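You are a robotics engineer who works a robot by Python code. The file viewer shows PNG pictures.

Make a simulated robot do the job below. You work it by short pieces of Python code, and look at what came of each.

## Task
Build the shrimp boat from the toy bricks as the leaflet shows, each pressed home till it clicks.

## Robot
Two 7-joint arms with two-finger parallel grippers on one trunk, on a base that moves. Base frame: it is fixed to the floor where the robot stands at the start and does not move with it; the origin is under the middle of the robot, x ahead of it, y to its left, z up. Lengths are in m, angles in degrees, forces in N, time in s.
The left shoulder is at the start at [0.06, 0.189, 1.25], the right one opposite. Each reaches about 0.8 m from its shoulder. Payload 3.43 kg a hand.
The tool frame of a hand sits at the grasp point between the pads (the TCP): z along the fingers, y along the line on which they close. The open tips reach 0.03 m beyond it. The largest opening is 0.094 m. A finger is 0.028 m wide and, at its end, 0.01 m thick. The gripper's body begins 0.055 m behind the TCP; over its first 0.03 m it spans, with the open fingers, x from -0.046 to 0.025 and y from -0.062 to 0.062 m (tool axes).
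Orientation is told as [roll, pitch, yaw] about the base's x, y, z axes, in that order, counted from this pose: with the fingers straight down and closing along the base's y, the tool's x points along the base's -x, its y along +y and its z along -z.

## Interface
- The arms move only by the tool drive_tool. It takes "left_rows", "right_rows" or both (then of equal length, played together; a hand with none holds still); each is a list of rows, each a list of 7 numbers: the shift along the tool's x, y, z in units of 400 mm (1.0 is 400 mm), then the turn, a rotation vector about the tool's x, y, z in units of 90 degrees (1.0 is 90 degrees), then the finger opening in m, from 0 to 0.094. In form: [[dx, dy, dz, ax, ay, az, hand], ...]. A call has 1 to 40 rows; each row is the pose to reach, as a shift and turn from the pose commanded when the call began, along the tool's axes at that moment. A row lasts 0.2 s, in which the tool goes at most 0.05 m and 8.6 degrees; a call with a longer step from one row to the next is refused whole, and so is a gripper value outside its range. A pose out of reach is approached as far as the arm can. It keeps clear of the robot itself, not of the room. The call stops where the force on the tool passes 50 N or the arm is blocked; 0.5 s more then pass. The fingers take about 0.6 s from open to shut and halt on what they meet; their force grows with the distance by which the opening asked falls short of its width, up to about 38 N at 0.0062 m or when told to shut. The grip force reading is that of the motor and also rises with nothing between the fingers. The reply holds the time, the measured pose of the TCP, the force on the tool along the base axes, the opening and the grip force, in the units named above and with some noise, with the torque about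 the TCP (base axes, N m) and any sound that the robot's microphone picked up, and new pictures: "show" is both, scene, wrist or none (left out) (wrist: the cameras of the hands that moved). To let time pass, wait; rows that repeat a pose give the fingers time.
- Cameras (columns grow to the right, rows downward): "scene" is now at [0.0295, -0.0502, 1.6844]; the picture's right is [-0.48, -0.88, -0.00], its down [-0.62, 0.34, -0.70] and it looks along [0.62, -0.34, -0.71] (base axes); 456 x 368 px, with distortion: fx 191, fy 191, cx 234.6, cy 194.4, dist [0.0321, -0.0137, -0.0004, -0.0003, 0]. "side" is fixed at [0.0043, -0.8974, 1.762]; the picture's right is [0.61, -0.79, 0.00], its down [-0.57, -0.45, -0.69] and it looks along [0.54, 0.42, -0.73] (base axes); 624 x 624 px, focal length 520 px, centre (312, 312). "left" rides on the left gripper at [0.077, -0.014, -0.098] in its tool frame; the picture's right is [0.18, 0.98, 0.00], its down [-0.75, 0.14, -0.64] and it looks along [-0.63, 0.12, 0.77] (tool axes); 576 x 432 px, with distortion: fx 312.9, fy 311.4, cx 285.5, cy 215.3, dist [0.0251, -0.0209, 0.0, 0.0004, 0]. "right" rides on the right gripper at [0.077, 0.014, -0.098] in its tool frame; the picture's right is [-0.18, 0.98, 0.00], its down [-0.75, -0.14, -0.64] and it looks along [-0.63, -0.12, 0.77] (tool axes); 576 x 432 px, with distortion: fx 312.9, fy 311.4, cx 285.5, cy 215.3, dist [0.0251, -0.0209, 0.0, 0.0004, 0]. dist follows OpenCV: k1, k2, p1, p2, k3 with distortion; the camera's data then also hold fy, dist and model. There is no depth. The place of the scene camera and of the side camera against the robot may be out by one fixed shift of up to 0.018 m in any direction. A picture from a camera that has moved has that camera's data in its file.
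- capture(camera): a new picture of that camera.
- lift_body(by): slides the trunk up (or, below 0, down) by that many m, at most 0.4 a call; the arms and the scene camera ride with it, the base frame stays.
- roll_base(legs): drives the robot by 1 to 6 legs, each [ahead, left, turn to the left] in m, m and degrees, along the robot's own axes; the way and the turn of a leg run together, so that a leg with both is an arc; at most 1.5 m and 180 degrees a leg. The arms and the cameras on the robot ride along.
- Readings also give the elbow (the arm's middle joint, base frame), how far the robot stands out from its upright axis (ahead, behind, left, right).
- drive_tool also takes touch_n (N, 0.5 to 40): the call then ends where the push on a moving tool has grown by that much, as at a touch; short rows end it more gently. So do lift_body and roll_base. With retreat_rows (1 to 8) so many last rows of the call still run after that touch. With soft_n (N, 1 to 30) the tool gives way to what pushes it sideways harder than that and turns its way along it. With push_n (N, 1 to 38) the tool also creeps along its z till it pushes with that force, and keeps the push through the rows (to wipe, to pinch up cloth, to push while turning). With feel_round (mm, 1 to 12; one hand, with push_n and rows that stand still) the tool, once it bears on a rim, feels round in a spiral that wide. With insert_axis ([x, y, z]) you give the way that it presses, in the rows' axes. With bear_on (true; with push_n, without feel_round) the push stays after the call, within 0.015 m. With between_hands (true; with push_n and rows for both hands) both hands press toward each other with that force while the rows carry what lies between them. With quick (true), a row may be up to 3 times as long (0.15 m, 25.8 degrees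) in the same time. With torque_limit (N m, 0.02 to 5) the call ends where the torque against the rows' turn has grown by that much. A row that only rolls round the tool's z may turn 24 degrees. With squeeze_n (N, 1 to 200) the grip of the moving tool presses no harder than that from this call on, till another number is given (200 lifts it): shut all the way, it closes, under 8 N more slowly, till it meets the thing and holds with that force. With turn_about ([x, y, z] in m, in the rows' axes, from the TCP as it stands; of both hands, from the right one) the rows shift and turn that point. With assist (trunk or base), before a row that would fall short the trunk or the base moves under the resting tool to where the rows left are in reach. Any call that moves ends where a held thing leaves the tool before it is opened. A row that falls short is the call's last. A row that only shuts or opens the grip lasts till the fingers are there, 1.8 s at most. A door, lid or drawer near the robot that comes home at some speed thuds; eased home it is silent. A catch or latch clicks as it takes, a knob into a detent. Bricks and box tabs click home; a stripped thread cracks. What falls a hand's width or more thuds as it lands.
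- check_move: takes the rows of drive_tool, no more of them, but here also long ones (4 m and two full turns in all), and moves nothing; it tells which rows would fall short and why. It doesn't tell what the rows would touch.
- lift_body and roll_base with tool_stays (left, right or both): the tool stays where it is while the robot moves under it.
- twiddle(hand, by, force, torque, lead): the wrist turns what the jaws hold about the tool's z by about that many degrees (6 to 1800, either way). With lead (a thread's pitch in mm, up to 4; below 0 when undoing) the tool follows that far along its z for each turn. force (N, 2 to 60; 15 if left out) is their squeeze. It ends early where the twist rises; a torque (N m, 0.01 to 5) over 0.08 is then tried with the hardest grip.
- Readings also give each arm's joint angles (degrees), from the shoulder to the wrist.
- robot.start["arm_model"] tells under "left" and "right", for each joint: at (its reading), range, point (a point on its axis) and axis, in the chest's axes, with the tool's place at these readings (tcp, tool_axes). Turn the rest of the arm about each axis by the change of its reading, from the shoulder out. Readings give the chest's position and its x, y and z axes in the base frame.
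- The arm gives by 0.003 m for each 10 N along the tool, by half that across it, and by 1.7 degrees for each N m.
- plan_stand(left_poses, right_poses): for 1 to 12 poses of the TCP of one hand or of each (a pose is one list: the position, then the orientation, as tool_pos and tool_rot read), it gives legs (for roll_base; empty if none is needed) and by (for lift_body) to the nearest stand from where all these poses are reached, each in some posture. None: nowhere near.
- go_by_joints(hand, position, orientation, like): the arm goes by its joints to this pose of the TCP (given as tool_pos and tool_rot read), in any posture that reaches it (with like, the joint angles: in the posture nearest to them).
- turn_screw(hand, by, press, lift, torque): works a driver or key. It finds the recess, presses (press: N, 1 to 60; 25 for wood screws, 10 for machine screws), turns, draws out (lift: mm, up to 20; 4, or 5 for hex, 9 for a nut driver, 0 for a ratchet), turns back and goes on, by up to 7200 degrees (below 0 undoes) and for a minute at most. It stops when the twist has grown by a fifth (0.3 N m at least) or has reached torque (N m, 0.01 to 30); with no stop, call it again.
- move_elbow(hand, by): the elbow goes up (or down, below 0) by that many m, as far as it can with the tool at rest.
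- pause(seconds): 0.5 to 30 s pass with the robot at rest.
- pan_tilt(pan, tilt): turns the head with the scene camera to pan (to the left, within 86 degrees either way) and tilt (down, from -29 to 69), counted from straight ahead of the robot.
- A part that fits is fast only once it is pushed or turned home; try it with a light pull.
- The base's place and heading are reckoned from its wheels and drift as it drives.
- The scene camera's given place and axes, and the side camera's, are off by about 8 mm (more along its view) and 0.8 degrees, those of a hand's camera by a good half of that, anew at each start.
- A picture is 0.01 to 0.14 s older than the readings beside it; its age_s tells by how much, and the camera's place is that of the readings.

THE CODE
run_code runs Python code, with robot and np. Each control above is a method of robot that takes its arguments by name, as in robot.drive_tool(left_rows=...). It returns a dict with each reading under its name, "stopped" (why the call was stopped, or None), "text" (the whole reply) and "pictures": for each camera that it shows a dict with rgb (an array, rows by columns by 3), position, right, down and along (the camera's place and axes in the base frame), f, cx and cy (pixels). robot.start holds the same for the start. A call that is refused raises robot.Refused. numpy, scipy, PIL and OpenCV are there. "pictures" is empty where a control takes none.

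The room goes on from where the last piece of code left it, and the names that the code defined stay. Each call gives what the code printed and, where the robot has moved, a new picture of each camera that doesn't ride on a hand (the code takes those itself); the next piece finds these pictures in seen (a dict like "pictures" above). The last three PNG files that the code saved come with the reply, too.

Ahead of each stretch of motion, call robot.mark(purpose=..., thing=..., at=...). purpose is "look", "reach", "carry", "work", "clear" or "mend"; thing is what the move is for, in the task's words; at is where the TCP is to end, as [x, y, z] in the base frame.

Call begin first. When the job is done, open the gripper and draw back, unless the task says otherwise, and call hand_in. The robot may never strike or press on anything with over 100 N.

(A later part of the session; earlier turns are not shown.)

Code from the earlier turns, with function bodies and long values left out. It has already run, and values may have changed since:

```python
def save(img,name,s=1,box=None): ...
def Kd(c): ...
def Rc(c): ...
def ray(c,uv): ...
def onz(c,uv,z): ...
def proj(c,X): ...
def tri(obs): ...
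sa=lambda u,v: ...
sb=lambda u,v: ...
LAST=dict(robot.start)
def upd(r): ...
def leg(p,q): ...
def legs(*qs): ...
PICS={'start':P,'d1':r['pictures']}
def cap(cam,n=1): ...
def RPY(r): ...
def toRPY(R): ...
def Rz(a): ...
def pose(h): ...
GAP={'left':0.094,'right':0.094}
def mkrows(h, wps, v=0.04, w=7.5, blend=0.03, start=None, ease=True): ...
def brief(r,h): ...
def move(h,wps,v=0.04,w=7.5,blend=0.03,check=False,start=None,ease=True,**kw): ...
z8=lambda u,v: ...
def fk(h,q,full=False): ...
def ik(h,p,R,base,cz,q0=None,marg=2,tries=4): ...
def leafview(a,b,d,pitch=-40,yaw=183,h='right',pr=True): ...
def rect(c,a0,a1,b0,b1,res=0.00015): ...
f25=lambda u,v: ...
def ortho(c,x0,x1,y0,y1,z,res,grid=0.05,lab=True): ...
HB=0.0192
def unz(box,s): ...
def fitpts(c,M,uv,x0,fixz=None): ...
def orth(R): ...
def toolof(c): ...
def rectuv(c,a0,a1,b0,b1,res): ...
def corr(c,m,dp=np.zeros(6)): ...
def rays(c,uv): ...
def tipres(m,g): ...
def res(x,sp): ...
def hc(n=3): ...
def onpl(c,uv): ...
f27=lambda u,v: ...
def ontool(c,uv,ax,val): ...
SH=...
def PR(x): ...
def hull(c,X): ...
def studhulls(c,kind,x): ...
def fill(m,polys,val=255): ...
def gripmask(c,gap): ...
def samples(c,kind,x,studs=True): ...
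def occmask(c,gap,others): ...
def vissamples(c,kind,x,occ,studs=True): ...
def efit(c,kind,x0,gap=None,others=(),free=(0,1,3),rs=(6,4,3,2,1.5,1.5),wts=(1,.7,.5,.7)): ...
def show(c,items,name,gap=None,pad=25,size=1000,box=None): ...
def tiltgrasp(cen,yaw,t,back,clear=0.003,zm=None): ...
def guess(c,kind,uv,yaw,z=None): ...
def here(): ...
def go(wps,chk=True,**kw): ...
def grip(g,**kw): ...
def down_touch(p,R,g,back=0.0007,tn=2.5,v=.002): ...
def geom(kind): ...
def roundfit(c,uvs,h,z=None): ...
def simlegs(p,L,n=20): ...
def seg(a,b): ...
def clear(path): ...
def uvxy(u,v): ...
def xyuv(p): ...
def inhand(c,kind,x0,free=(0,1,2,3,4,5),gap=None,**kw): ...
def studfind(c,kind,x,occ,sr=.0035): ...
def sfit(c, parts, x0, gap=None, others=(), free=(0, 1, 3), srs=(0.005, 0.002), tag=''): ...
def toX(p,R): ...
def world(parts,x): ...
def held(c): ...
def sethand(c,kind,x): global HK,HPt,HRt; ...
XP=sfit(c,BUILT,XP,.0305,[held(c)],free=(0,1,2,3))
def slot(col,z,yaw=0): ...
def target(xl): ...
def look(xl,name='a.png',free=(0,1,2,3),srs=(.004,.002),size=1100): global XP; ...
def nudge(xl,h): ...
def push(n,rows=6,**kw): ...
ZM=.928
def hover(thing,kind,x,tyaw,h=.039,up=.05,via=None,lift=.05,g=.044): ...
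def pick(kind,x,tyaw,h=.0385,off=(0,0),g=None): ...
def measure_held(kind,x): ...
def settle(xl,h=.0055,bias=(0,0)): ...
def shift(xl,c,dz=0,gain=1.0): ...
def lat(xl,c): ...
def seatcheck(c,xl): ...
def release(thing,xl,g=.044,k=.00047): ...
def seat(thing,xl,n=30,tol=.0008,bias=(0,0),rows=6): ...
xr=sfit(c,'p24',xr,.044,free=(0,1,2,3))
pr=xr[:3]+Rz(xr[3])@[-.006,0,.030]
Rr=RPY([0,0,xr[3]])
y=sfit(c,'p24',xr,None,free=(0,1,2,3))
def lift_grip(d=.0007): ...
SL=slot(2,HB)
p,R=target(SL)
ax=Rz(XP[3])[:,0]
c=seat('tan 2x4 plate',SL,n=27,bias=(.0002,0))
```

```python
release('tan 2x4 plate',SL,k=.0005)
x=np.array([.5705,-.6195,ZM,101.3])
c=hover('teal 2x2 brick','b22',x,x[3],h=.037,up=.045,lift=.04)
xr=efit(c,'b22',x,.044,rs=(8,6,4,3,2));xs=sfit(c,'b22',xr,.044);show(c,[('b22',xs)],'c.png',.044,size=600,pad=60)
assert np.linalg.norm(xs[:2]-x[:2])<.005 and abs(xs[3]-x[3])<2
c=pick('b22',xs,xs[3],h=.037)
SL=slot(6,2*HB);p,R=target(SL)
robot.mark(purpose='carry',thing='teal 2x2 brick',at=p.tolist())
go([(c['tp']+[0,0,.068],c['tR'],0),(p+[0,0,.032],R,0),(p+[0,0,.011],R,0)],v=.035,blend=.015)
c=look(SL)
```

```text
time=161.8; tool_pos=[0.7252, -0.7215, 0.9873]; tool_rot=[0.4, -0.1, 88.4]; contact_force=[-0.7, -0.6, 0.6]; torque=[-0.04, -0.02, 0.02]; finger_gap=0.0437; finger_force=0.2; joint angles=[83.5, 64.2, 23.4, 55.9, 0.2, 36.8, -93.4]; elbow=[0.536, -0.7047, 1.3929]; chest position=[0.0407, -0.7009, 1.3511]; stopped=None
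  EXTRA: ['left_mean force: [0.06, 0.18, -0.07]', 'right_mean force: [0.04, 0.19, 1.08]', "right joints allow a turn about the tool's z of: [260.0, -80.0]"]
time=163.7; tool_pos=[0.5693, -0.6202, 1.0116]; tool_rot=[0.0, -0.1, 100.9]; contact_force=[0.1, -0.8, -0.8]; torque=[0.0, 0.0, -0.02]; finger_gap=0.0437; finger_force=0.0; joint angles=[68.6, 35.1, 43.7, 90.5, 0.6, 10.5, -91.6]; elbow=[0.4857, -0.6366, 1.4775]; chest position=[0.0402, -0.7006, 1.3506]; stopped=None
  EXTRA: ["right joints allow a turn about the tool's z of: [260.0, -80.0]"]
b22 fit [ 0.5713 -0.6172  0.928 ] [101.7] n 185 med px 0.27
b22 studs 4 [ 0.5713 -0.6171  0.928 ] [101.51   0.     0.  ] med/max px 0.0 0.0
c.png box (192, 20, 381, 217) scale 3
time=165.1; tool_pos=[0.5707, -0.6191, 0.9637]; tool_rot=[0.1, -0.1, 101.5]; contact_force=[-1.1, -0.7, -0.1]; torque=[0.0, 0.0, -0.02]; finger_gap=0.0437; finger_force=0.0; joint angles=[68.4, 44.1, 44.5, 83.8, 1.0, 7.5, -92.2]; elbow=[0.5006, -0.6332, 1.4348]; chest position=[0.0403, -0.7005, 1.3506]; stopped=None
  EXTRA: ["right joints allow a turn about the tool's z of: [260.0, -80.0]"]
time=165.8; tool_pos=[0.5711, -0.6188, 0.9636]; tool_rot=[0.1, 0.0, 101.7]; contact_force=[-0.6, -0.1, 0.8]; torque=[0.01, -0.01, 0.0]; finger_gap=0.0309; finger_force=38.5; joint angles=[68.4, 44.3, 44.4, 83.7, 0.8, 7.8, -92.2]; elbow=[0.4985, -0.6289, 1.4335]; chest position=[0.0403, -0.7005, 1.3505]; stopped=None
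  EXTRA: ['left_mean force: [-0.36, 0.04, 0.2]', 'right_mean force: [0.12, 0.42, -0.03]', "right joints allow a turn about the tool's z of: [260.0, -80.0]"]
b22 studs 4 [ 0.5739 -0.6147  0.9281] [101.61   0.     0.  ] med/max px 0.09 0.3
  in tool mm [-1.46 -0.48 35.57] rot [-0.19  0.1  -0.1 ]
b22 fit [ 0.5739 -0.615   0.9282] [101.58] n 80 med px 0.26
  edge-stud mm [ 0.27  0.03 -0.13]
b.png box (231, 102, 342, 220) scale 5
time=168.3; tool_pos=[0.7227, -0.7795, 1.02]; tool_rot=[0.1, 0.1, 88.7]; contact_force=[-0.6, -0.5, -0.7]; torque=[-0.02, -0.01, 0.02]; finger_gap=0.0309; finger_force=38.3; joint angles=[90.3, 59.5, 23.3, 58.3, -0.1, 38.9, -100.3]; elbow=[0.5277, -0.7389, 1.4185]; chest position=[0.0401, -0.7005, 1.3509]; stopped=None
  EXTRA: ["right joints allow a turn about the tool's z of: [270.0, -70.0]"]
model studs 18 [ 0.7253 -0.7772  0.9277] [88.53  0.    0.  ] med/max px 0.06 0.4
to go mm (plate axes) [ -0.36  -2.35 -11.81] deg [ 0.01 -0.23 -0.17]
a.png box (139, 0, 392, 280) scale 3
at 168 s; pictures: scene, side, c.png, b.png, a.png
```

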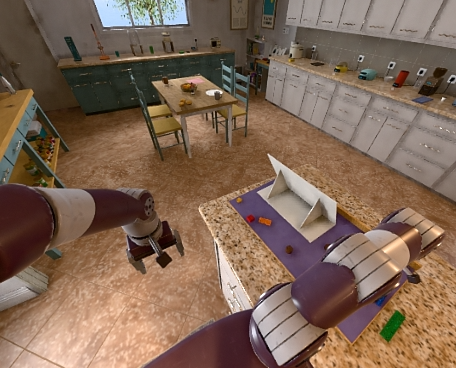

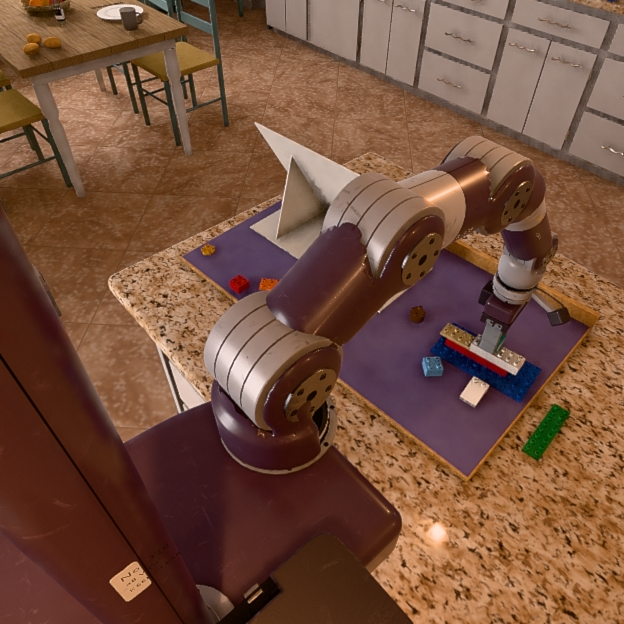

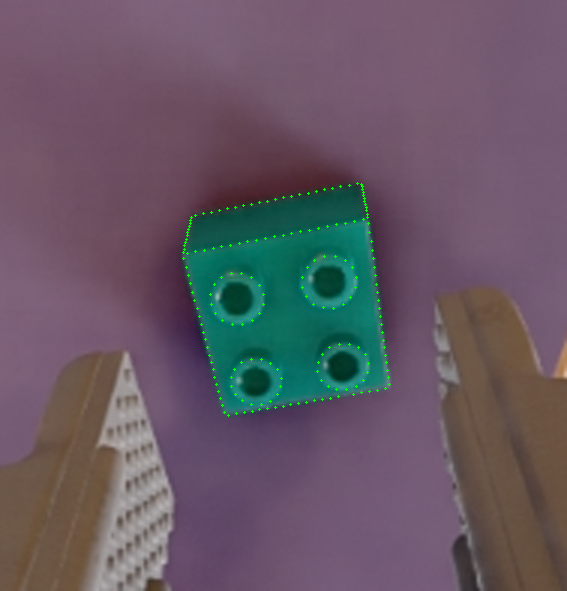

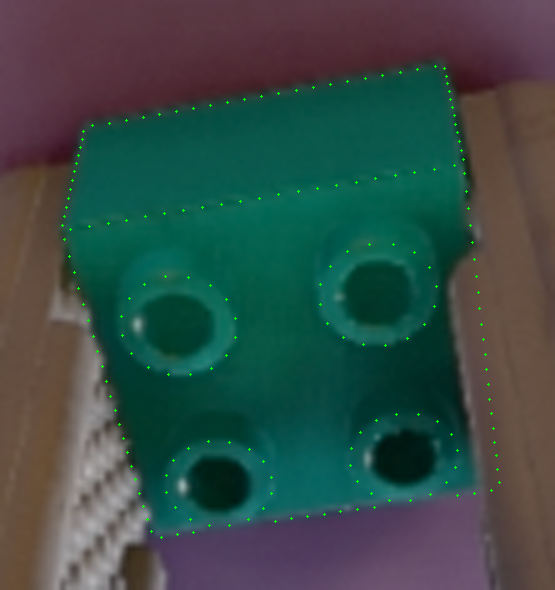

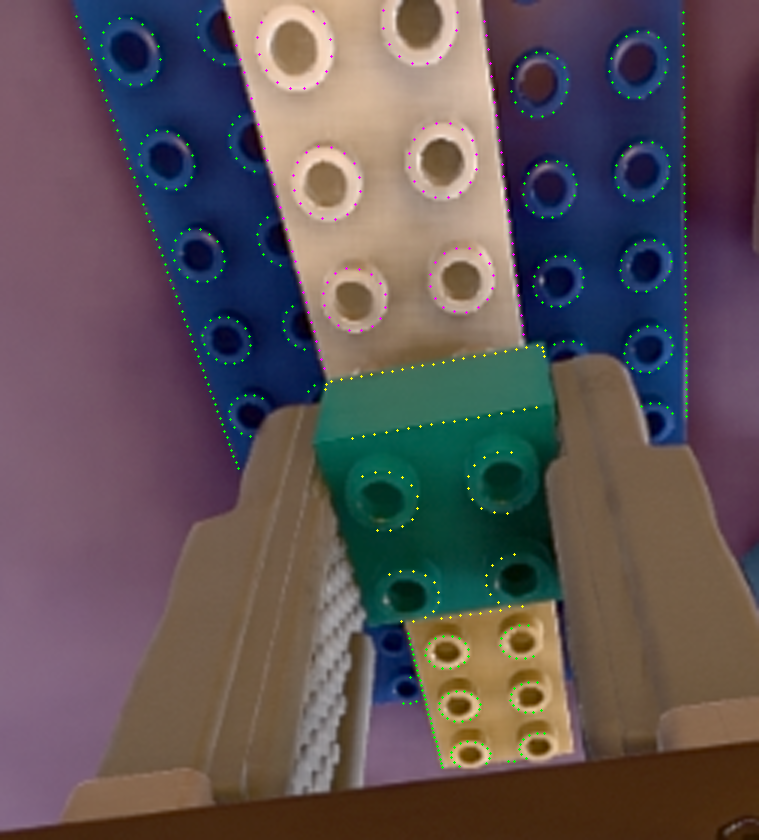

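```python
c=seat('teal 2x2 brick',SL,n=24)
```

```text
time=169.9; tool_pos=[0.7246, -0.7799, 1.0131]; tool_rot=[-0.2, -0.5, 88.3]; contact_force=[0.7, 1.9, 1.3]; torque=[0.06, -0.02, 0.03]; finger_gap=0.0309; finger_force=38.0; joint angles=[90.4, 61.6, 22.9, 56.7, 0.6, 38.7, -100.6]; elbow=[0.5272, -0.7414, 1.4082]; chest position=[0.0398, -0.7006, 1.3509]; stopped=None
  EXTRA: ["right joints allow a turn about the tool's z of: [270.0, -70.0]"]
model studs 18 [ 0.7251 -0.7786  0.929 ] [88.52  0.    0.  ] med/max px 0.13 0.7
to go mm (plate axes) [-1.12  0.29 -2.16] deg [0.22 0.21 0.27]
time=170.4; tool_pos=[0.7246, -0.78, 1.0128]; tool_rot=[-0.2, -0.6, 88.3]; contact_force=[-0.9, 3.0, 3.1]; torque=[0.14, 0.02, 0.05]; finger_gap=0.0309; finger_force=38.6; joint angles=[90.5, 61.9, 22.7, 56.4, 0.9, 38.9, -100.9]; elbow=[0.5312, -0.7402, 1.4069]; chest position=[0.039, -0.7004, 1.35]; stopped=None
  EXTRA: ["right joints allow a turn about the tool's z of: [270.0, -70.0]"]
model studs 18 [ 0.7252 -0.778   0.9287] [88.63  0.    0.  ] med/max px 0.16 0.8
to go mm (plate axes) [-0.97  0.34 -1.79] deg [0.2  0.38 0.26]
time=170.8; tool_pos=[0.7262, -0.7803, 1.0111]; tool_rot=[-0.2, -0.6, 88.3]; contact_force=[0.3, 5.1, 5.0]; torque=[0.14, -0.06, 0.02]; finger_gap=0.0309; finger_force=38.3; joint angles=[90.6, 61.8, 22.8, 56.5, 0.9, 38.8, -101.1]; elbow=[0.5287, -0.742, 1.4043]; chest position=[0.0394, -0.7006, 1.35]; stopped=None
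  EXTRA: ["right joints allow a turn about the tool's z of: [270.0, -70.0]"]
model studs 18 [ 0.7262 -0.7796  0.9278] [88.58  0.    0.  ] med/max px 0.08 0.7
to go mm (plate axes) [-0.91  0.2  -1.83] deg [0.33 0.41 0.25]
NOT PRESSED
model studs 18 [ 0.7262 -0.7797  0.9279] [88.56  0.    0.  ] med/max px 0.09 0.7
to go mm (plate axes) [-0.93  0.2  -1.8 ] deg [0.33 0.41 0.23]
a.png box (136, 0, 401, 279) scale 3
at 171 s; pictures: scene, side, a.png
```

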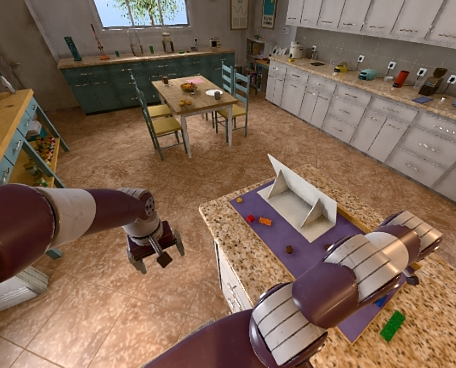

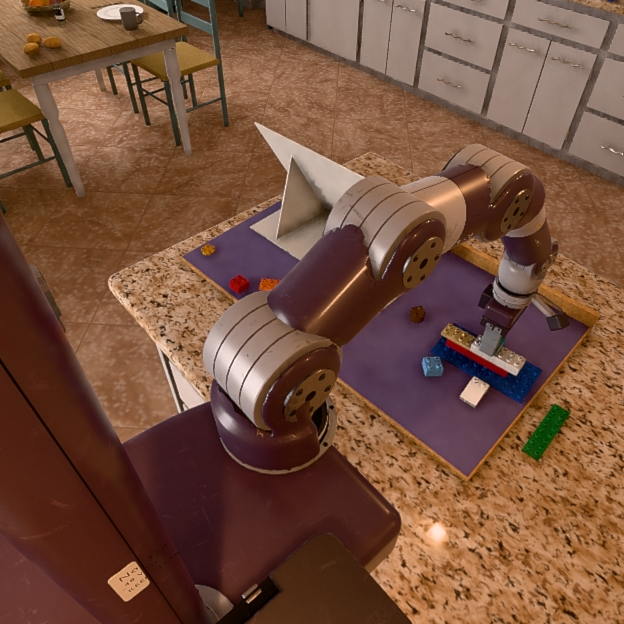

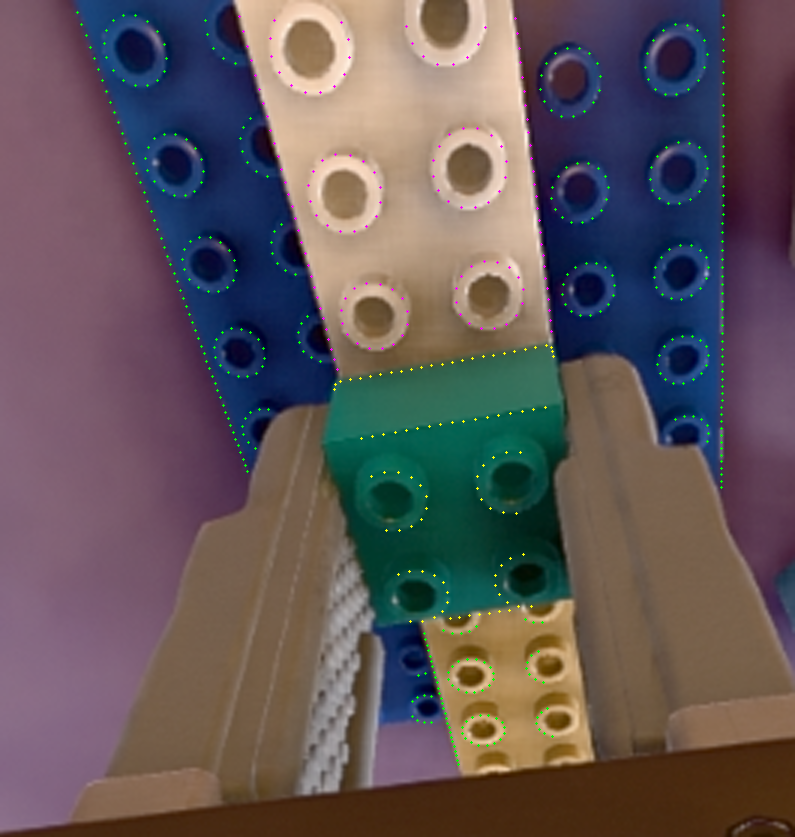

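```python
d=c['tR'].T@(Rz(XP[3])[:,0]*.0014)/.4
r=upd(robot.drive_tool(right_rows=[[float(v) for v in d]+[0,0,0,0]]*6,push_n=24));brief(r,'right')
c=look(SL);seatcheck(c,SL)
```

```text
time=172.4; tool_pos=[0.7244, -0.7811, 1.0078]; tool_rot=[-0.2, -0.4, 88.3]; contact_force=[-3.6, 1.7, 24.5]; torque=[0.12, 0.22, 0.04]; finger_gap=0.0309; finger_force=38.3; joint angles=[90.5, 63.5, 22.1, 55.1, 0.8, 39.3, -100.8]; elbow=[0.53, -0.7457, 1.4015]; chest position=[0.0364, -0.7003, 1.3483]; stopped=None
  EXTRA: ['left_mean force: [0.26, -0.2, 0.07]', 'right_mean force: [-2.15, 1.26, 20.31]', "right joints allow a turn about the tool's z of: [270.0, -70.0]", 'heard: click']
model studs 18 [ 0.7253 -0.7804  0.9278] [88.57  0.    0.  ] med/max px 0.18 0.8
to go mm (plate axes) [-1.03  0.17  1.29] deg [0.42 0.31 0.29]
a.png box (134, 0, 403, 279) scale 3
b22 studs 4 [ 0.7256 -0.7798  0.972 ] [88.59 -0.42 -0.32] med/max px 0.12 0.4
brick vs seat [ 0.57 -0.32 -0.62]
at 172 s; pictures: scene, side, a.png
```

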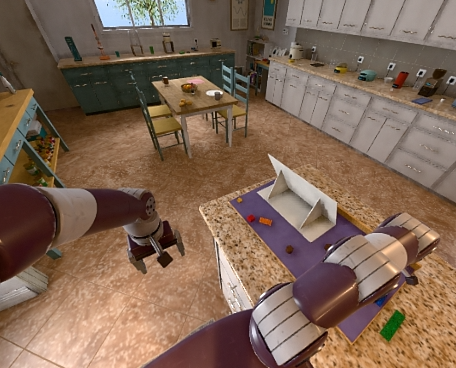

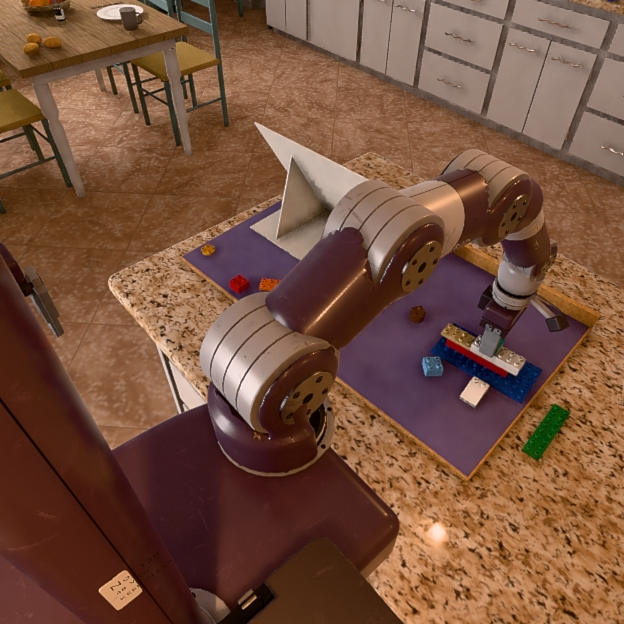

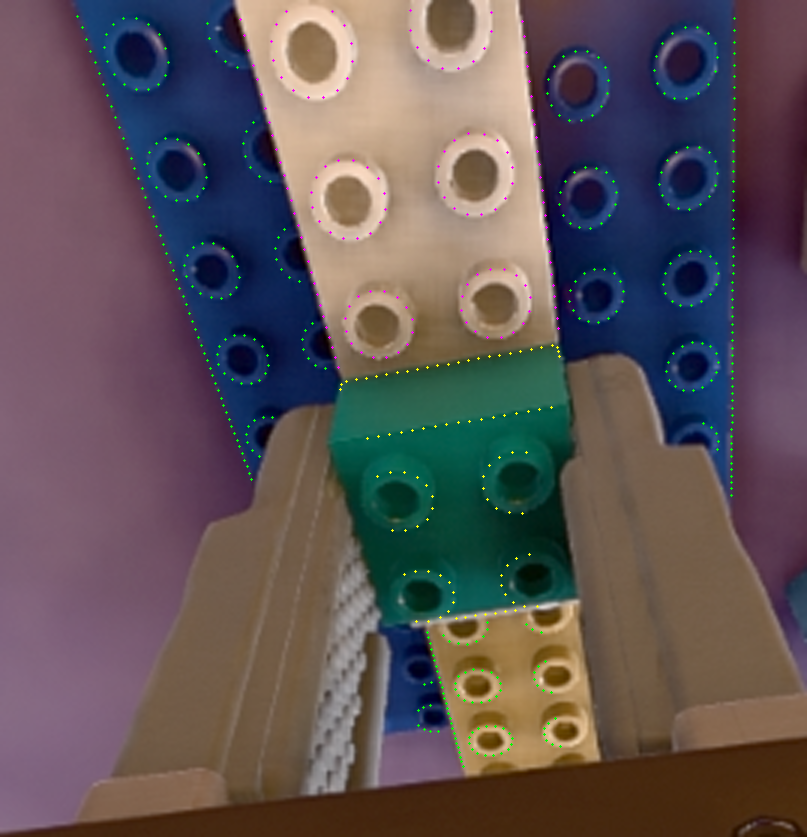

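```python
release('teal 2x2 brick',SL,k=.0005)
x=np.array([.637,-.796,ZM,178])
c=hover('white slope brick','slope',x,-2,h=.036,up=.05,lift=.035)
xr=efit(c,'slope',x,.044,rs=(8,6,4,3,2));efit(c,'slope',xr,.044,free=(0,1,2,3),rs=(3,2,1.5));show(c,[('slope',xr)],'a.png',.044,size=900,pad=60)
```

```text
time=173.5; tool_pos=[0.7249, -0.7802, 1.0088]; tool_rot=[0.0, -0.5, 88.4]; contact_force=[-0.5, 0.1, -0.3]; torque=[-0.01, -0.05, -0.01]; finger_gap=0.0442; finger_force=0.1; joint angles=[90.5, 62.1, 22.7, 56.4, 0.7, 38.9, -100.8]; elbow=[0.5305, -0.7431, 1.4073]; chest position=[0.0398, -0.7007, 1.3507]; stopped=None
  EXTRA: ['left_mean force: [-0.05, -0.25, -0.35]', 'right_mean force: [-0.29, 0.02, -0.09]', "right joints allow a turn about the tool's z of: [270.0, -70.0]"]
time=177.0; tool_pos=[0.6376, -0.7964, 1.0139]; tool_rot=[-0.1, -0.1, -2.0]; contact_force=[-0.4, 0.0, 0.5]; torque=[0.02, 0.01, -0.02]; finger_gap=0.0442; finger_force=0.1; joint angles=[94.8, 45.6, 34.9, 75.9, -0.5, 23.3, -13.7]; elbow=[0.5001, -0.7578, 1.4546]; chest position=[0.0396, -0.7008, 1.3508]; stopped=None
  EXTRA: ["right joints allow a turn about the tool's z of: [180.0, -150.0]"]
slope fit [ 0.6421 -0.7962  0.928 ] [177.5] n 123 med px 0.14
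slope fit [ 0.6421 -0.7962  0.9282] [177.5] n 127 med px 0.14
a.png box (192, 7, 382, 229) scale 4
at 177 s; pictures: scene, side, a.png
```

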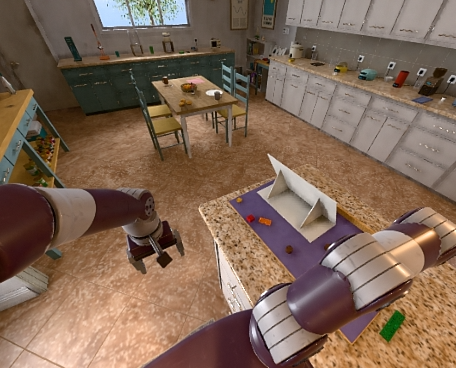

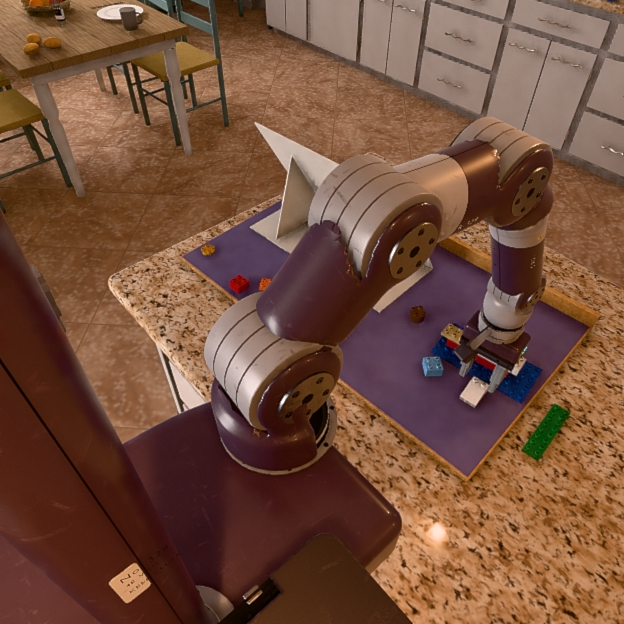

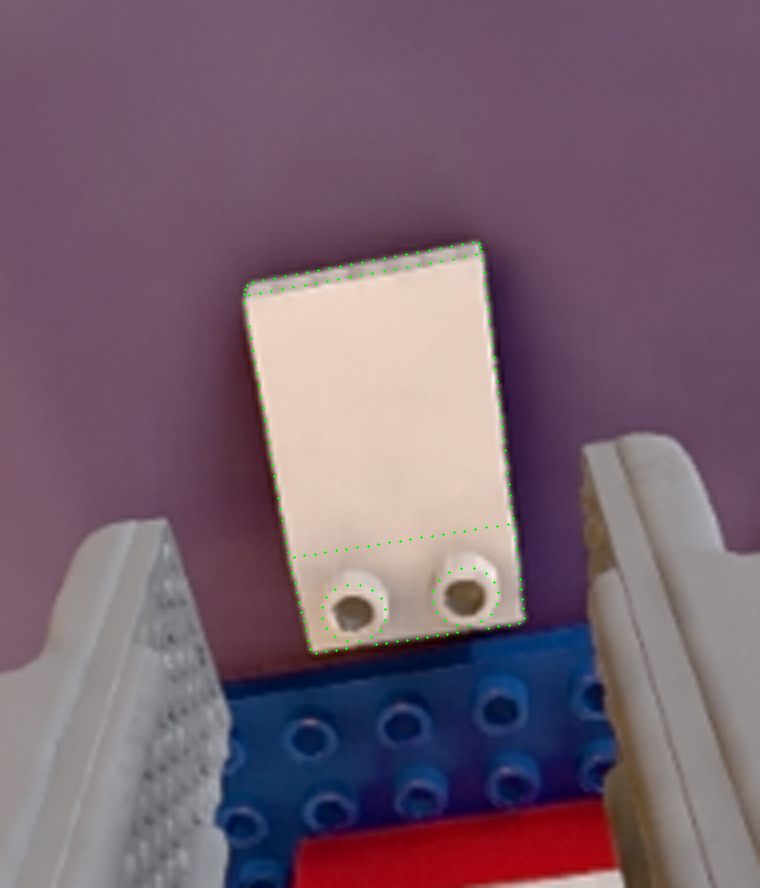

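```python
def measure_held(kind,x):
    c=hc();PICS['k%d'%len(PICS)]=c;x=np.array(x[:4],float)
    x[:3]-=c['tR'][:,1]*((x[:3]-c['tp'])@c['tR'][:,1])
    y=sfit(c,kind,x,None,free=(0,1) if kind=='slope' else(0,1,3),srs=(.004,.002));sethand(c,kind,y)
    y2=sfit(c,kind,y,None,free=(0,1,2) if kind=='slope' else(0,1,2,3),srs=(.002,));sethand(c,kind,y2)
    e=efit(c,kind,y[:4],.0305,free=(0,1,2) if SH[kind][3]=='cyl' else(0,1,2,3),rs=(2,1.5,1.5));sethand(c,kind,e)
    m=(y[:4]+y2[:4]+e[:4])/3;print('mean');sethand(c,kind,m)
    show(c,[(kind,m)],'b.png',None,size=600,pad=12);return c
c=pick('slope',xr,xr[3]-180,h=.036,off=(-.004,0))
SL=slot(8.5,2*HB,180);p,R=target(SL);ax=Rz(XP[3])[:,0];print(toRPY(R))
robot.mark(purpose='carry',thing='white slope brick',at=p.tolist())
go([(c['tp']+[0,0,.08],c['tR'],0),(p-ax*.007+[0,0,.04],R,0),(p-ax*.007+[0,0,.011],R,0)],v=.035,blend=.015)
c=look(SL)
```

```text
time=178.4; tool_pos=[0.643, -0.7967, 0.9657]; tool_rot=[-0.2, -0.1, -2.6]; contact_force=[-1.2, 0.4, -0.3]; torque=[-0.01, 0.04, -0.02]; finger_gap=0.0442; finger_force=0.0; joint angles=[94.6, 54.9, 34.2, 69.1, -0.6, 21.7, -13.0]; elbow=[0.5118, -0.7599, 1.41]; chest position=[0.0398, -0.7008, 1.3508]; stopped=None
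  EXTRA: ["right joints allow a turn about the tool's z of: [180.0, -150.0]"]
time=179.0; tool_pos=[0.6434, -0.7966, 0.9657]; tool_rot=[-0.2, 0.0, -2.6]; contact_force=[0.4, 0.1, -0.1]; torque=[0.0, 0.0, -0.04]; finger_gap=0.0307; finger_force=38.2; joint angles=[94.5, 55.0, 34.1, 68.9, -0.6, 21.9, -12.9]; elbow=[0.5118, -0.7599, 1.41]; chest position=[0.0398, -0.7009, 1.3507]; stopped=None
  EXTRA: ['left_mean force: [0.16, 0.07, -0.09]', 'right_mean force: [0.05, -0.09, 0.05]', "right joints allow a turn about the tool's z of: [180.0, -150.0]"]
slope studs 2 [ 0.6416 -0.7957  0.928 ] [177.5   0.    0. ] med/max px 0.0 0.0
  in tool mm [ 2.38 -0.2  37.03] rot [-2.2000e-01  1.0000e-01 -1.7997e+02]
slope studs 2 [ 0.6416 -0.7957  0.928 ] [177.5   0.    0. ] med/max px 0.0 0.0
  in tool mm [ 2.38 -0.2  37.03] rot [-2.2000e-01  1.0000e-01 -1.7997e+02]
slope fit [ 0.6411 -0.7956  0.9288] [177.61] n 63 med px 0.22
  in tool mm [ 2.96 -0.14 36.23] rot [-2.2000e-01  1.0000e-01 -1.7987e+02]
mean
  in tool mm [ 2.58 -0.18 36.76] rot [-2.2000e-01  1.0000e-01 -1.7994e+02]
b.png box (227, 73, 343, 225) scale 3
[-0.21713565  0.1027957  88.50608318]
time=182.9; tool_pos=[0.7235, -0.8273, 1.0199]; tool_rot=[-0.4, -0.1, 88.2]; contact_force=[0.0, 0.5, 0.1]; torque=[-0.01, 0.01, 0.02]; finger_gap=0.0307; finger_force=38.3; joint angles=[95.6, 62.2, 21.6, 55.1, 0.1, 40.6, -105.3]; elbow=[0.5257, -0.7683, 1.4064]; chest position=[0.0402, -0.7009, 1.3508]; stopped=None
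  EXTRA: ["right joints allow a turn about the tool's z of: [270.0, -60.0]"]
model studs 17 [ 0.7266 -0.7795  0.9281] [88.49  0.    0.  ] med/max px 0.1 0.4
to go mm (plate axes) [ 9.89 -0.2  -9.49] deg [0.23 0.09 0.22]
a.png box (154, 0, 398, 281) scale 3
at 183 s; pictures: scene, side, b.png, a.png
```

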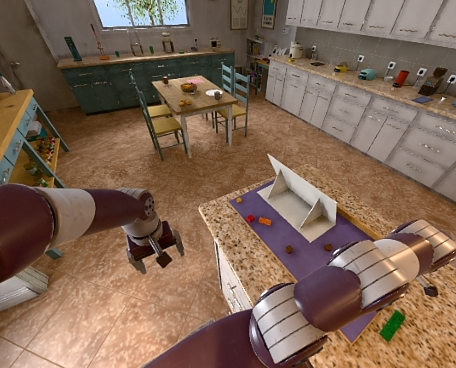

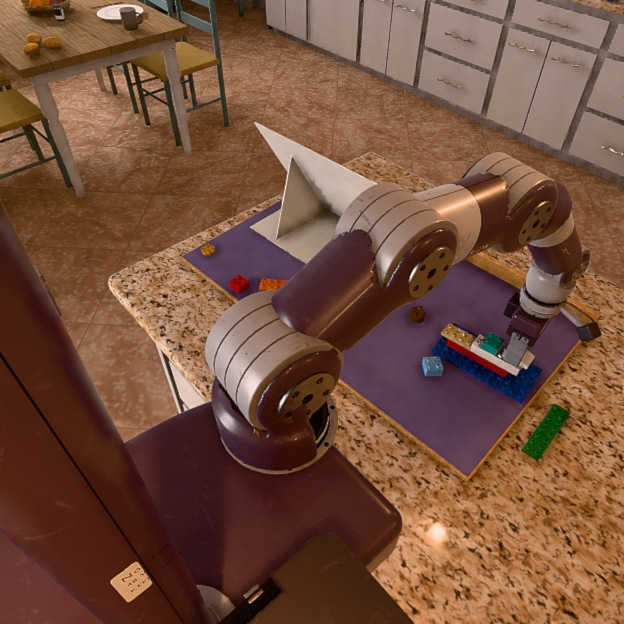

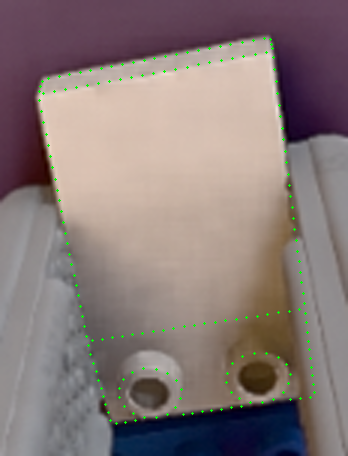

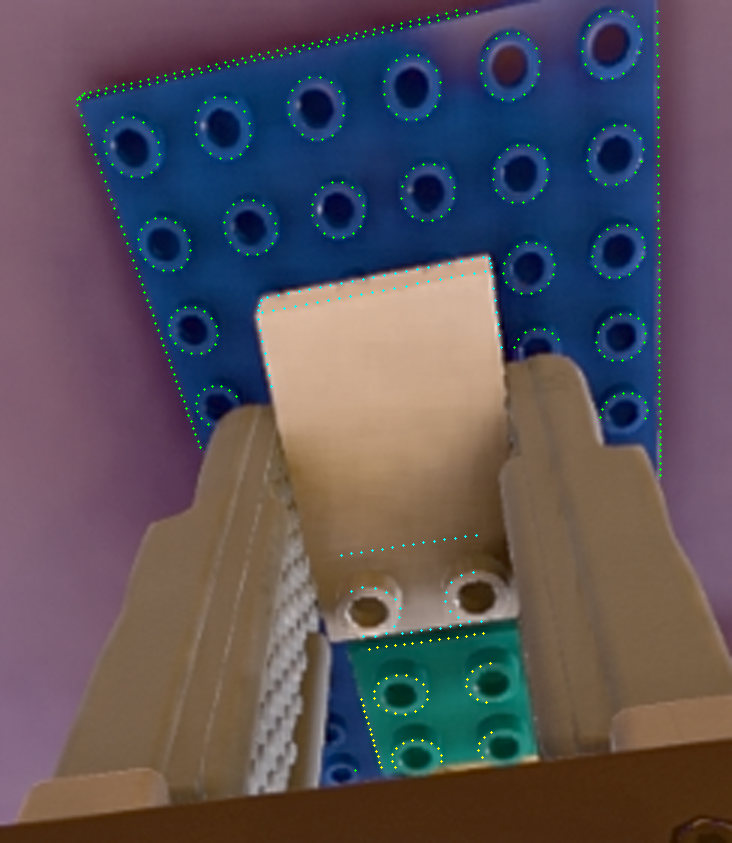

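```python
def seat(thing,xl,n=30,tol=.0009,bias=(0,0),rows=6):
    robot.mark(purpose='work',thing=thing,at=target(xl)[0].tolist())
    settle(xl,bias=bias);c=look(xl,name=None)
    DZ=lambda c:c['tp'][2]-target(xl)[0][2]
    ok=lambda c:DZ(c)<.0055 and (lat(xl,c)<tol or (DZ(c)<.0026 and lat(xl,c)<.0014))
    if not ok(c) and lat(xl,c)<.003: shift(xl,c);c=look(xl,name=None)
    if ok(c):
        r=push(n,rows);c=look(xl)
        if HK!='slope':seatcheck(c,xl)
    else: print('NOT PRESSED');c=look(xl)
    return c
c=seat('white slope brick',SL,n=27,bias=(-.0001,0))
```

```text
time=185.2; tool_pos=[0.7226, -0.8174, 1.014]; tool_rot=[-0.1, 0.2, 88.7]; contact_force=[0.0, -0.8, 0.9]; torque=[-0.04, 0.0, -0.01]; finger_gap=0.0307; finger_force=37.9; joint angles=[94.4, 62.6, 21.9, 55.1, 0.0, 40.1, -104.4]; elbow=[0.5253, -0.7612, 1.4012]; chest position=[0.04, -0.701, 1.3507]; stopped=stopped in row 9 (right hand): the force on the tool changed by as much as was asked; the commanded pose now lies on the row's line, as far along as the tool got
  EXTRA: ["right joints allow a turn about the tool's z of: [270.0, -60.0]", "stopped in row 9 (right hand): the force on the tool changed by as much as was asked; the commanded pose now lies on the row's line, as far along as the tool got"]
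model studs 18 [ 0.7254 -0.7797  0.9276] [88.55  0.    0.  ] med/max px 0.09 0.5
to go mm (plate axes) [-0.9  -0.63 -3.49] deg [ 0.02 -0.02 -0.29]
time=185.7; tool_pos=[0.7238, -0.818, 1.0142]; tool_rot=[-0.1, 0.1, 88.8]; contact_force=[-0.2, 0.7, 0.7]; torque=[0.01, 0.0, 0.0]; finger_gap=0.0307; finger_force=37.9; joint angles=[94.5, 62.9, 21.8, 54.8, 0.1, 40.3, -104.7]; elbow=[0.5291, -0.7629, 1.4065]; chest position=[0.0399, -0.7008, 1.3507]; stopped=None
  EXTRA: ["right joints allow a turn about the tool's z of: [270.0, -60.0]"]
model studs 18 [ 0.7253 -0.7795  0.9276] [88.51  0.    0.  ] med/max px 0.07 0.5
to go mm (plate axes) [-0.16 -0.14 -3.28] deg [-0.13  0.   -0.33]
time=187.1; tool_pos=[0.7234, -0.8175, 1.0102]; tool_rot=[-0.2, 0.1, 88.7]; contact_force=[-4.0, 2.4, 26.8]; torque=[0.06, 0.3, -0.07]; finger_gap=0.0307; finger_force=37.5; joint angles=[94.5, 65.0, 20.9, 53.0, 0.1, 40.9, -104.5]; elbow=[0.5255, -0.7647, 1.3931]; chest position=[0.0359, -0.7005, 1.3508]; stopped=None
  EXTRA: ['left_mean force: [-0.24, 0.17, -0.04]', 'right_mean force: [-1.64, 1.67, 17.42]', "right joints allow a turn about the tool's z of: [270.0, -60.0]", 'heard: click']
model studs 17 [ 0.7257 -0.7804  0.9279] [88.45  0.    0.  ] med/max px 0.16 0.5
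to go mm (plate axes) [-0.53  0.22  0.79] deg [ 0.04  0.01 -0.18]
a.png box (140, 0, 403, 281) scale 3
at 187 s; pictures: scene, side, a.png
```

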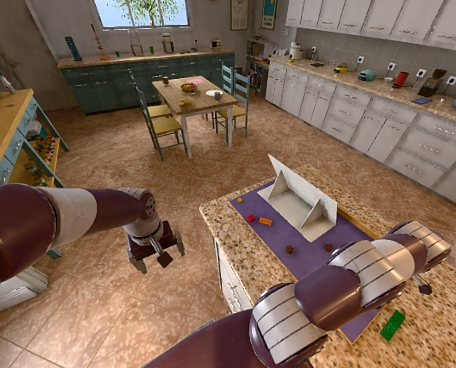

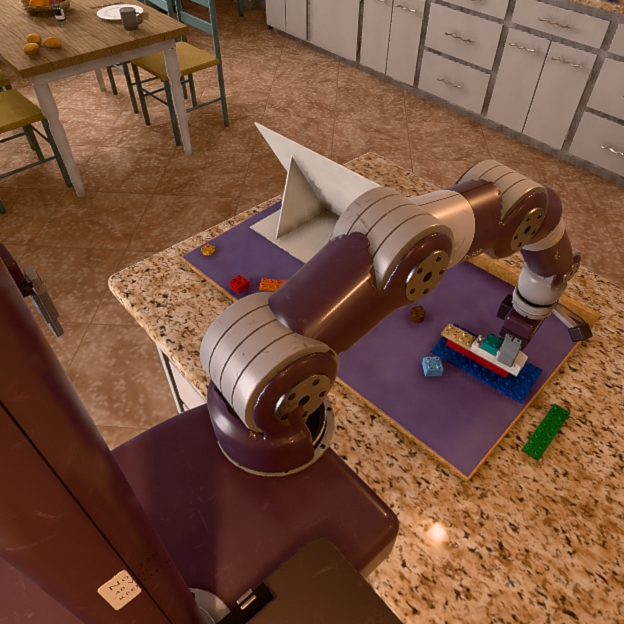

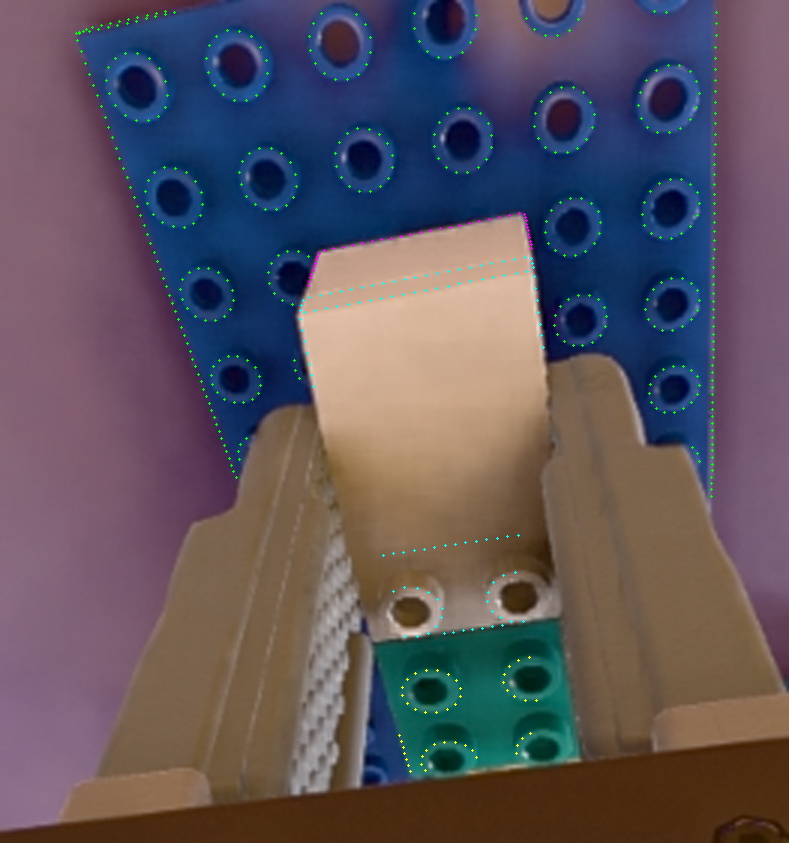

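```python
release('white slope brick',SL,k=.0005)
x=np.array([.6445,-.7065,ZM,41.6])
c=hover('light blue 2x2 brick','b22',x,x[3],h=.039,up=.06,lift=.04,g=.042)
xr=efit(c,'b22',x,.044,rs=(8,6,4,3,2));xs=sfit(c,'b22',xr,.044);show(c,[('b22',xs)],'c.png',.044,size=600,pad=60)
assert np.linalg.norm(xs[:2]-x[:2])<.005 and abs(xs[3]-x[3])<2
c=pick('b22',xs,xs[3],h=.0395)
SL=slot(6,3*HB);p,R=target(SL)
robot.mark(purpose='carry',thing='light blue 2x2 brick',at=p.tolist())
go([(c['tp']+[0,0,.09],c['tR'],0),(p+[0,0,.03],R,0),(p+[0,0,.011],R,0)],v=.035,blend=.015)
c=look(SL)
```

```text
time=188.2; tool_pos=[0.7246, -0.8174, 1.0101]; tool_rot=[0.1, -0.1, 88.8]; contact_force=[-0.4, -1.2, 0.2]; torque=[-0.01, 0.0, 0.04]; finger_gap=0.0447; finger_force=0.1; joint angles=[94.5, 63.8, 21.4, 54.1, 0.1, 40.6, -104.6]; elbow=[0.5258, -0.7626, 1.4]; chest position=[0.0402, -0.7015, 1.35]; stopped=None
  EXTRA: ['left_mean force: [0.0, -0.21, -0.03]', 'right_mean force: [-0.56, 0.18, 0.26]', "right joints allow a turn about the tool's z of: [270.0, -60.0]"]
time=190.5; tool_pos=[0.6451, -0.7072, 1.0283]; tool_rot=[0.0, 0.1, 41.7]; contact_force=[0.0, 0.4, -0.3]; torque=[-0.01, 0.05, 0.02]; finger_gap=0.0416; finger_force=0.1; joint angles=[82.5, 41.9, 35.7, 78.9, 0.0, 23.6, -45.5]; elbow=[0.5038, -0.6983, 1.4674]; chest position=[0.0394, -0.7001, 1.3503]; stopped=None
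  EXTRA: ["right joints allow a turn about the tool's z of: [210.0, -120.0]"]
b22 fit [ 0.6448 -0.7061  0.928 ] [41.42] n 158 med px 0.16
b22 studs 4 [ 0.6449 -0.706   0.928 ] [41.6  0.   0. ] med/max px 0.02 0.1
c.png box (195, 9, 379, 202) scale 3
time=192.1; tool_pos=[0.6442, -0.7075, 0.9664]; tool_rot=[-0.1, -0.3, 41.1]; contact_force=[0.1, 0.4, 0.5]; torque=[0.01, 0.02, -0.01]; finger_gap=0.0416; finger_force=0.0; joint angles=[82.6, 52.2, 36.4, 72.2, 0.5, 18.9, -45.6]; elbow=[0.5185, -0.6997, 1.4192]; chest position=[0.0396, -0.7001, 1.3503]; stopped=None
  EXTRA: ["right joints allow a turn about the tool's z of: [210.0, -120.0]"]
time=192.6; tool_pos=[0.6442, -0.7079, 0.9665]; tool_rot=[-0.1, -0.2, 41.1]; contact_force=[-0.4, 0.5, 0.6]; torque=[-0.01, 0.0, 0.01]; finger_gap=0.0305; finger_force=37.9; joint angles=[82.6, 52.3, 36.3, 72.1, 0.4, 19.0, -45.6]; elbow=[0.5182, -0.697, 1.4187]; chest position=[0.0394, -0.7, 1.3503]; stopped=None
  EXTRA: ['left_mean force: [0.01, -0.12, 0.17]', 'right_mean force: [-0.21, 0.25, 0.17]', "right joints allow a turn about the tool's z of: [210.0, -120.0]"]
b22 studs 4 [ 0.6462 -0.7079  0.928 ] [41.75  0.    0.  ] med/max px 0.15 0.8
  in tool mm [-0.12 -0.2  38.02] rot [0.11 0.22 0.49]
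b22 studs 4 [ 0.6467 -0.7075  0.927 ] [41.87  0.    0.  ] med/max px 0.19 0.3
  in tool mm [-0.72 -0.31 39.04] rot [0.11 0.22 0.61]
b22 fit [ 0.6465 -0.7075  0.9271] [41.38] n 87 med px 0.17
  in tool mm [-0.59 -0.2  38.93] rot [0.1  0.22 0.12]
mean
  in tool mm [-0.48 -0.24 38.66] rot [0.11 0.22 0.41]
b.png box (231, 97, 342, 215) scale 5
time=195.2; tool_pos=[0.7247, -0.7798, 1.0433]; tool_rot=[0.1, -0.2, 88.4]; contact_force=[-0.5, 0.7, 0.5]; torque=[0.01, -0.05, 0.01]; finger_gap=0.0305; finger_force=38.4; joint angles=[90.3, 56.7, 23.1, 59.3, 0.4, 40.9, -100.3]; elbow=[0.5263, -0.7392, 1.4326]; chest position=[0.0409, -0.7014, 1.351]; stopped=None
  EXTRA: ["right joints allow a turn about the tool's z of: [270.0, -70.0]"]
model studs 16 [ 0.7256 -0.7814  0.928 ] [88.51  0.    0.  ] med/max px 0.13 0.4
to go mm (plate axes) [ -1.93   0.73 -11.53] deg [-0.21  0.01 -0.18]
a.png box (158, 0, 391, 256) scale 4
at 195 s; pictures: scene, side, c.png, b.png, a.png
```

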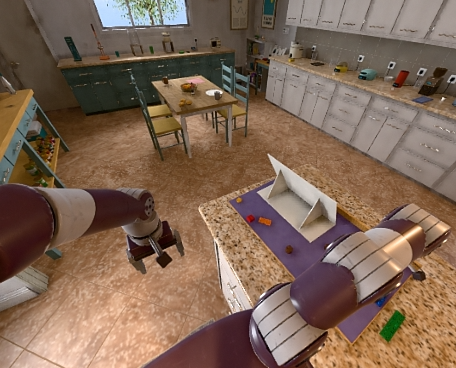

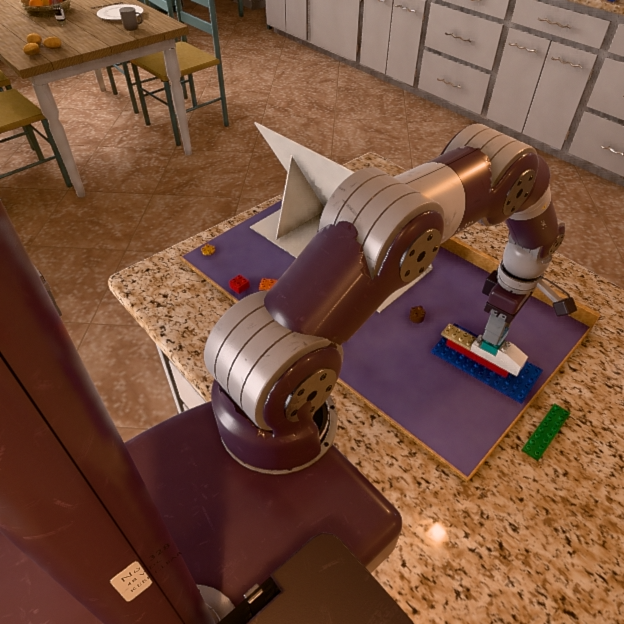

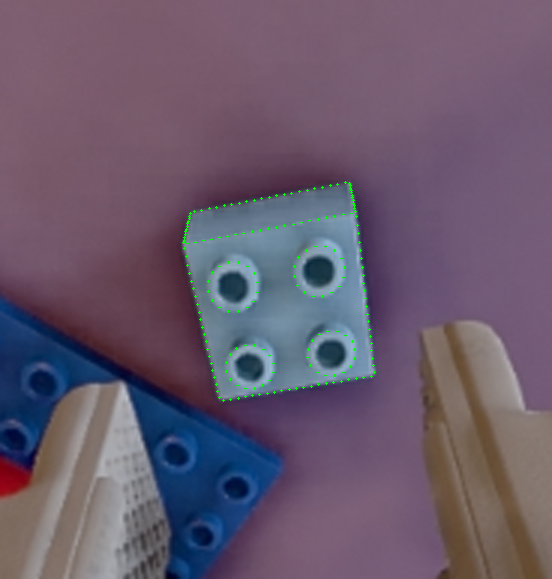

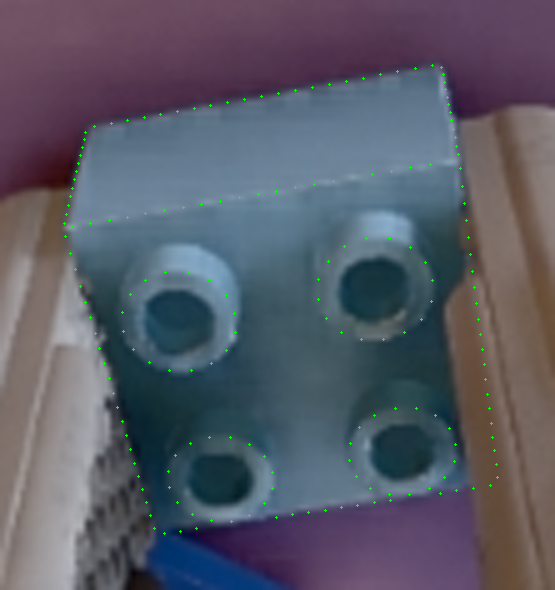

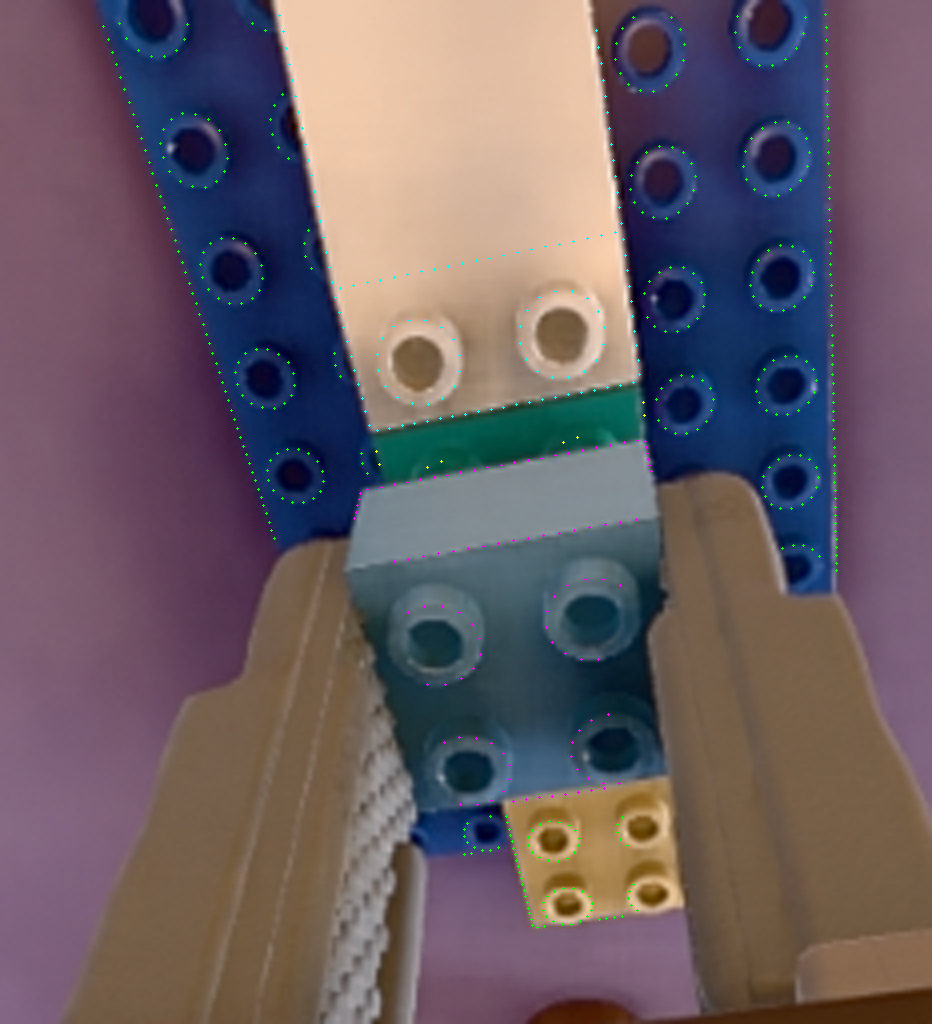

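```python
c=seat('light blue 2x2 brick',SL,n=24)
```

```text
time=197.1; tool_pos=[0.7236, -0.7818, 1.0355]; tool_rot=[0.1, -0.3, 88.4]; contact_force=[0.4, -0.5, 1.4]; torque=[0.02, -0.05, 0.02]; finger_gap=0.0305; finger_force=37.7; joint angles=[90.5, 57.7, 23.3, 58.9, 0.4, 40.2, -100.5]; elbow=[0.5238, -0.7419, 1.4269]; chest position=[0.0405, -0.7014, 1.3509]; stopped=stopped in row 7 (right hand): the force on the tool changed by as much as was asked; the commanded pose now lies on the row's line, as far along as the tool got
  EXTRA: ["right joints allow a turn about the tool's z of: [270.0, -70.0]", "stopped in row 7 (right hand): the force on the tool changed by as much as was asked; the commanded pose now lies on the row's line, as far along as the tool got"]
model studs 15 [ 0.725  -0.7807  0.9284] [88.58  0.    0.  ] med/max px 0.09 0.6
to go mm (plate axes) [-0.54 -0.69 -3.73] deg [-0.31  0.01 -0.15]
time=198.4; tool_pos=[0.7232, -0.7819, 1.0353]; tool_rot=[-0.7, -0.3, 87.7]; contact_force=[-2.9, 0.4, 24.1]; torque=[0.05, 0.25, 0.0]; finger_gap=0.0305; finger_force=37.9; joint angles=[90.6, 58.4, 23.1, 58.2, 0.7, 39.9, -100.3]; elbow=[0.5252, -0.7416, 1.4226]; chest position=[0.036, -0.6996, 1.3502]; stopped=None
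  EXTRA: ['left_mean force: [-0.21, -0.09, 0.2]', 'right_mean force: [-2.27, 0.9, 18.36]', "right joints allow a turn about the tool's z of: [270.0, -70.0]"]
model studs 17 [ 0.726  -0.7816  0.9294] [88.48  0.    0.  ] med/max px 0.13 0.5
to go mm (plate axes) [-0.39 -1.33 -3.58] deg [0.45 0.13 0.35]
a.png box (151, 0, 393, 264) scale 4
b22 studs 4 [ 0.7251 -0.7805  0.9961] [88.35 -0.45 -0.14] med/max px 0.25 0.9
brick vs seat [1.04 0.88 2.75]
at 198 s; pictures: scene, side, a.png
```

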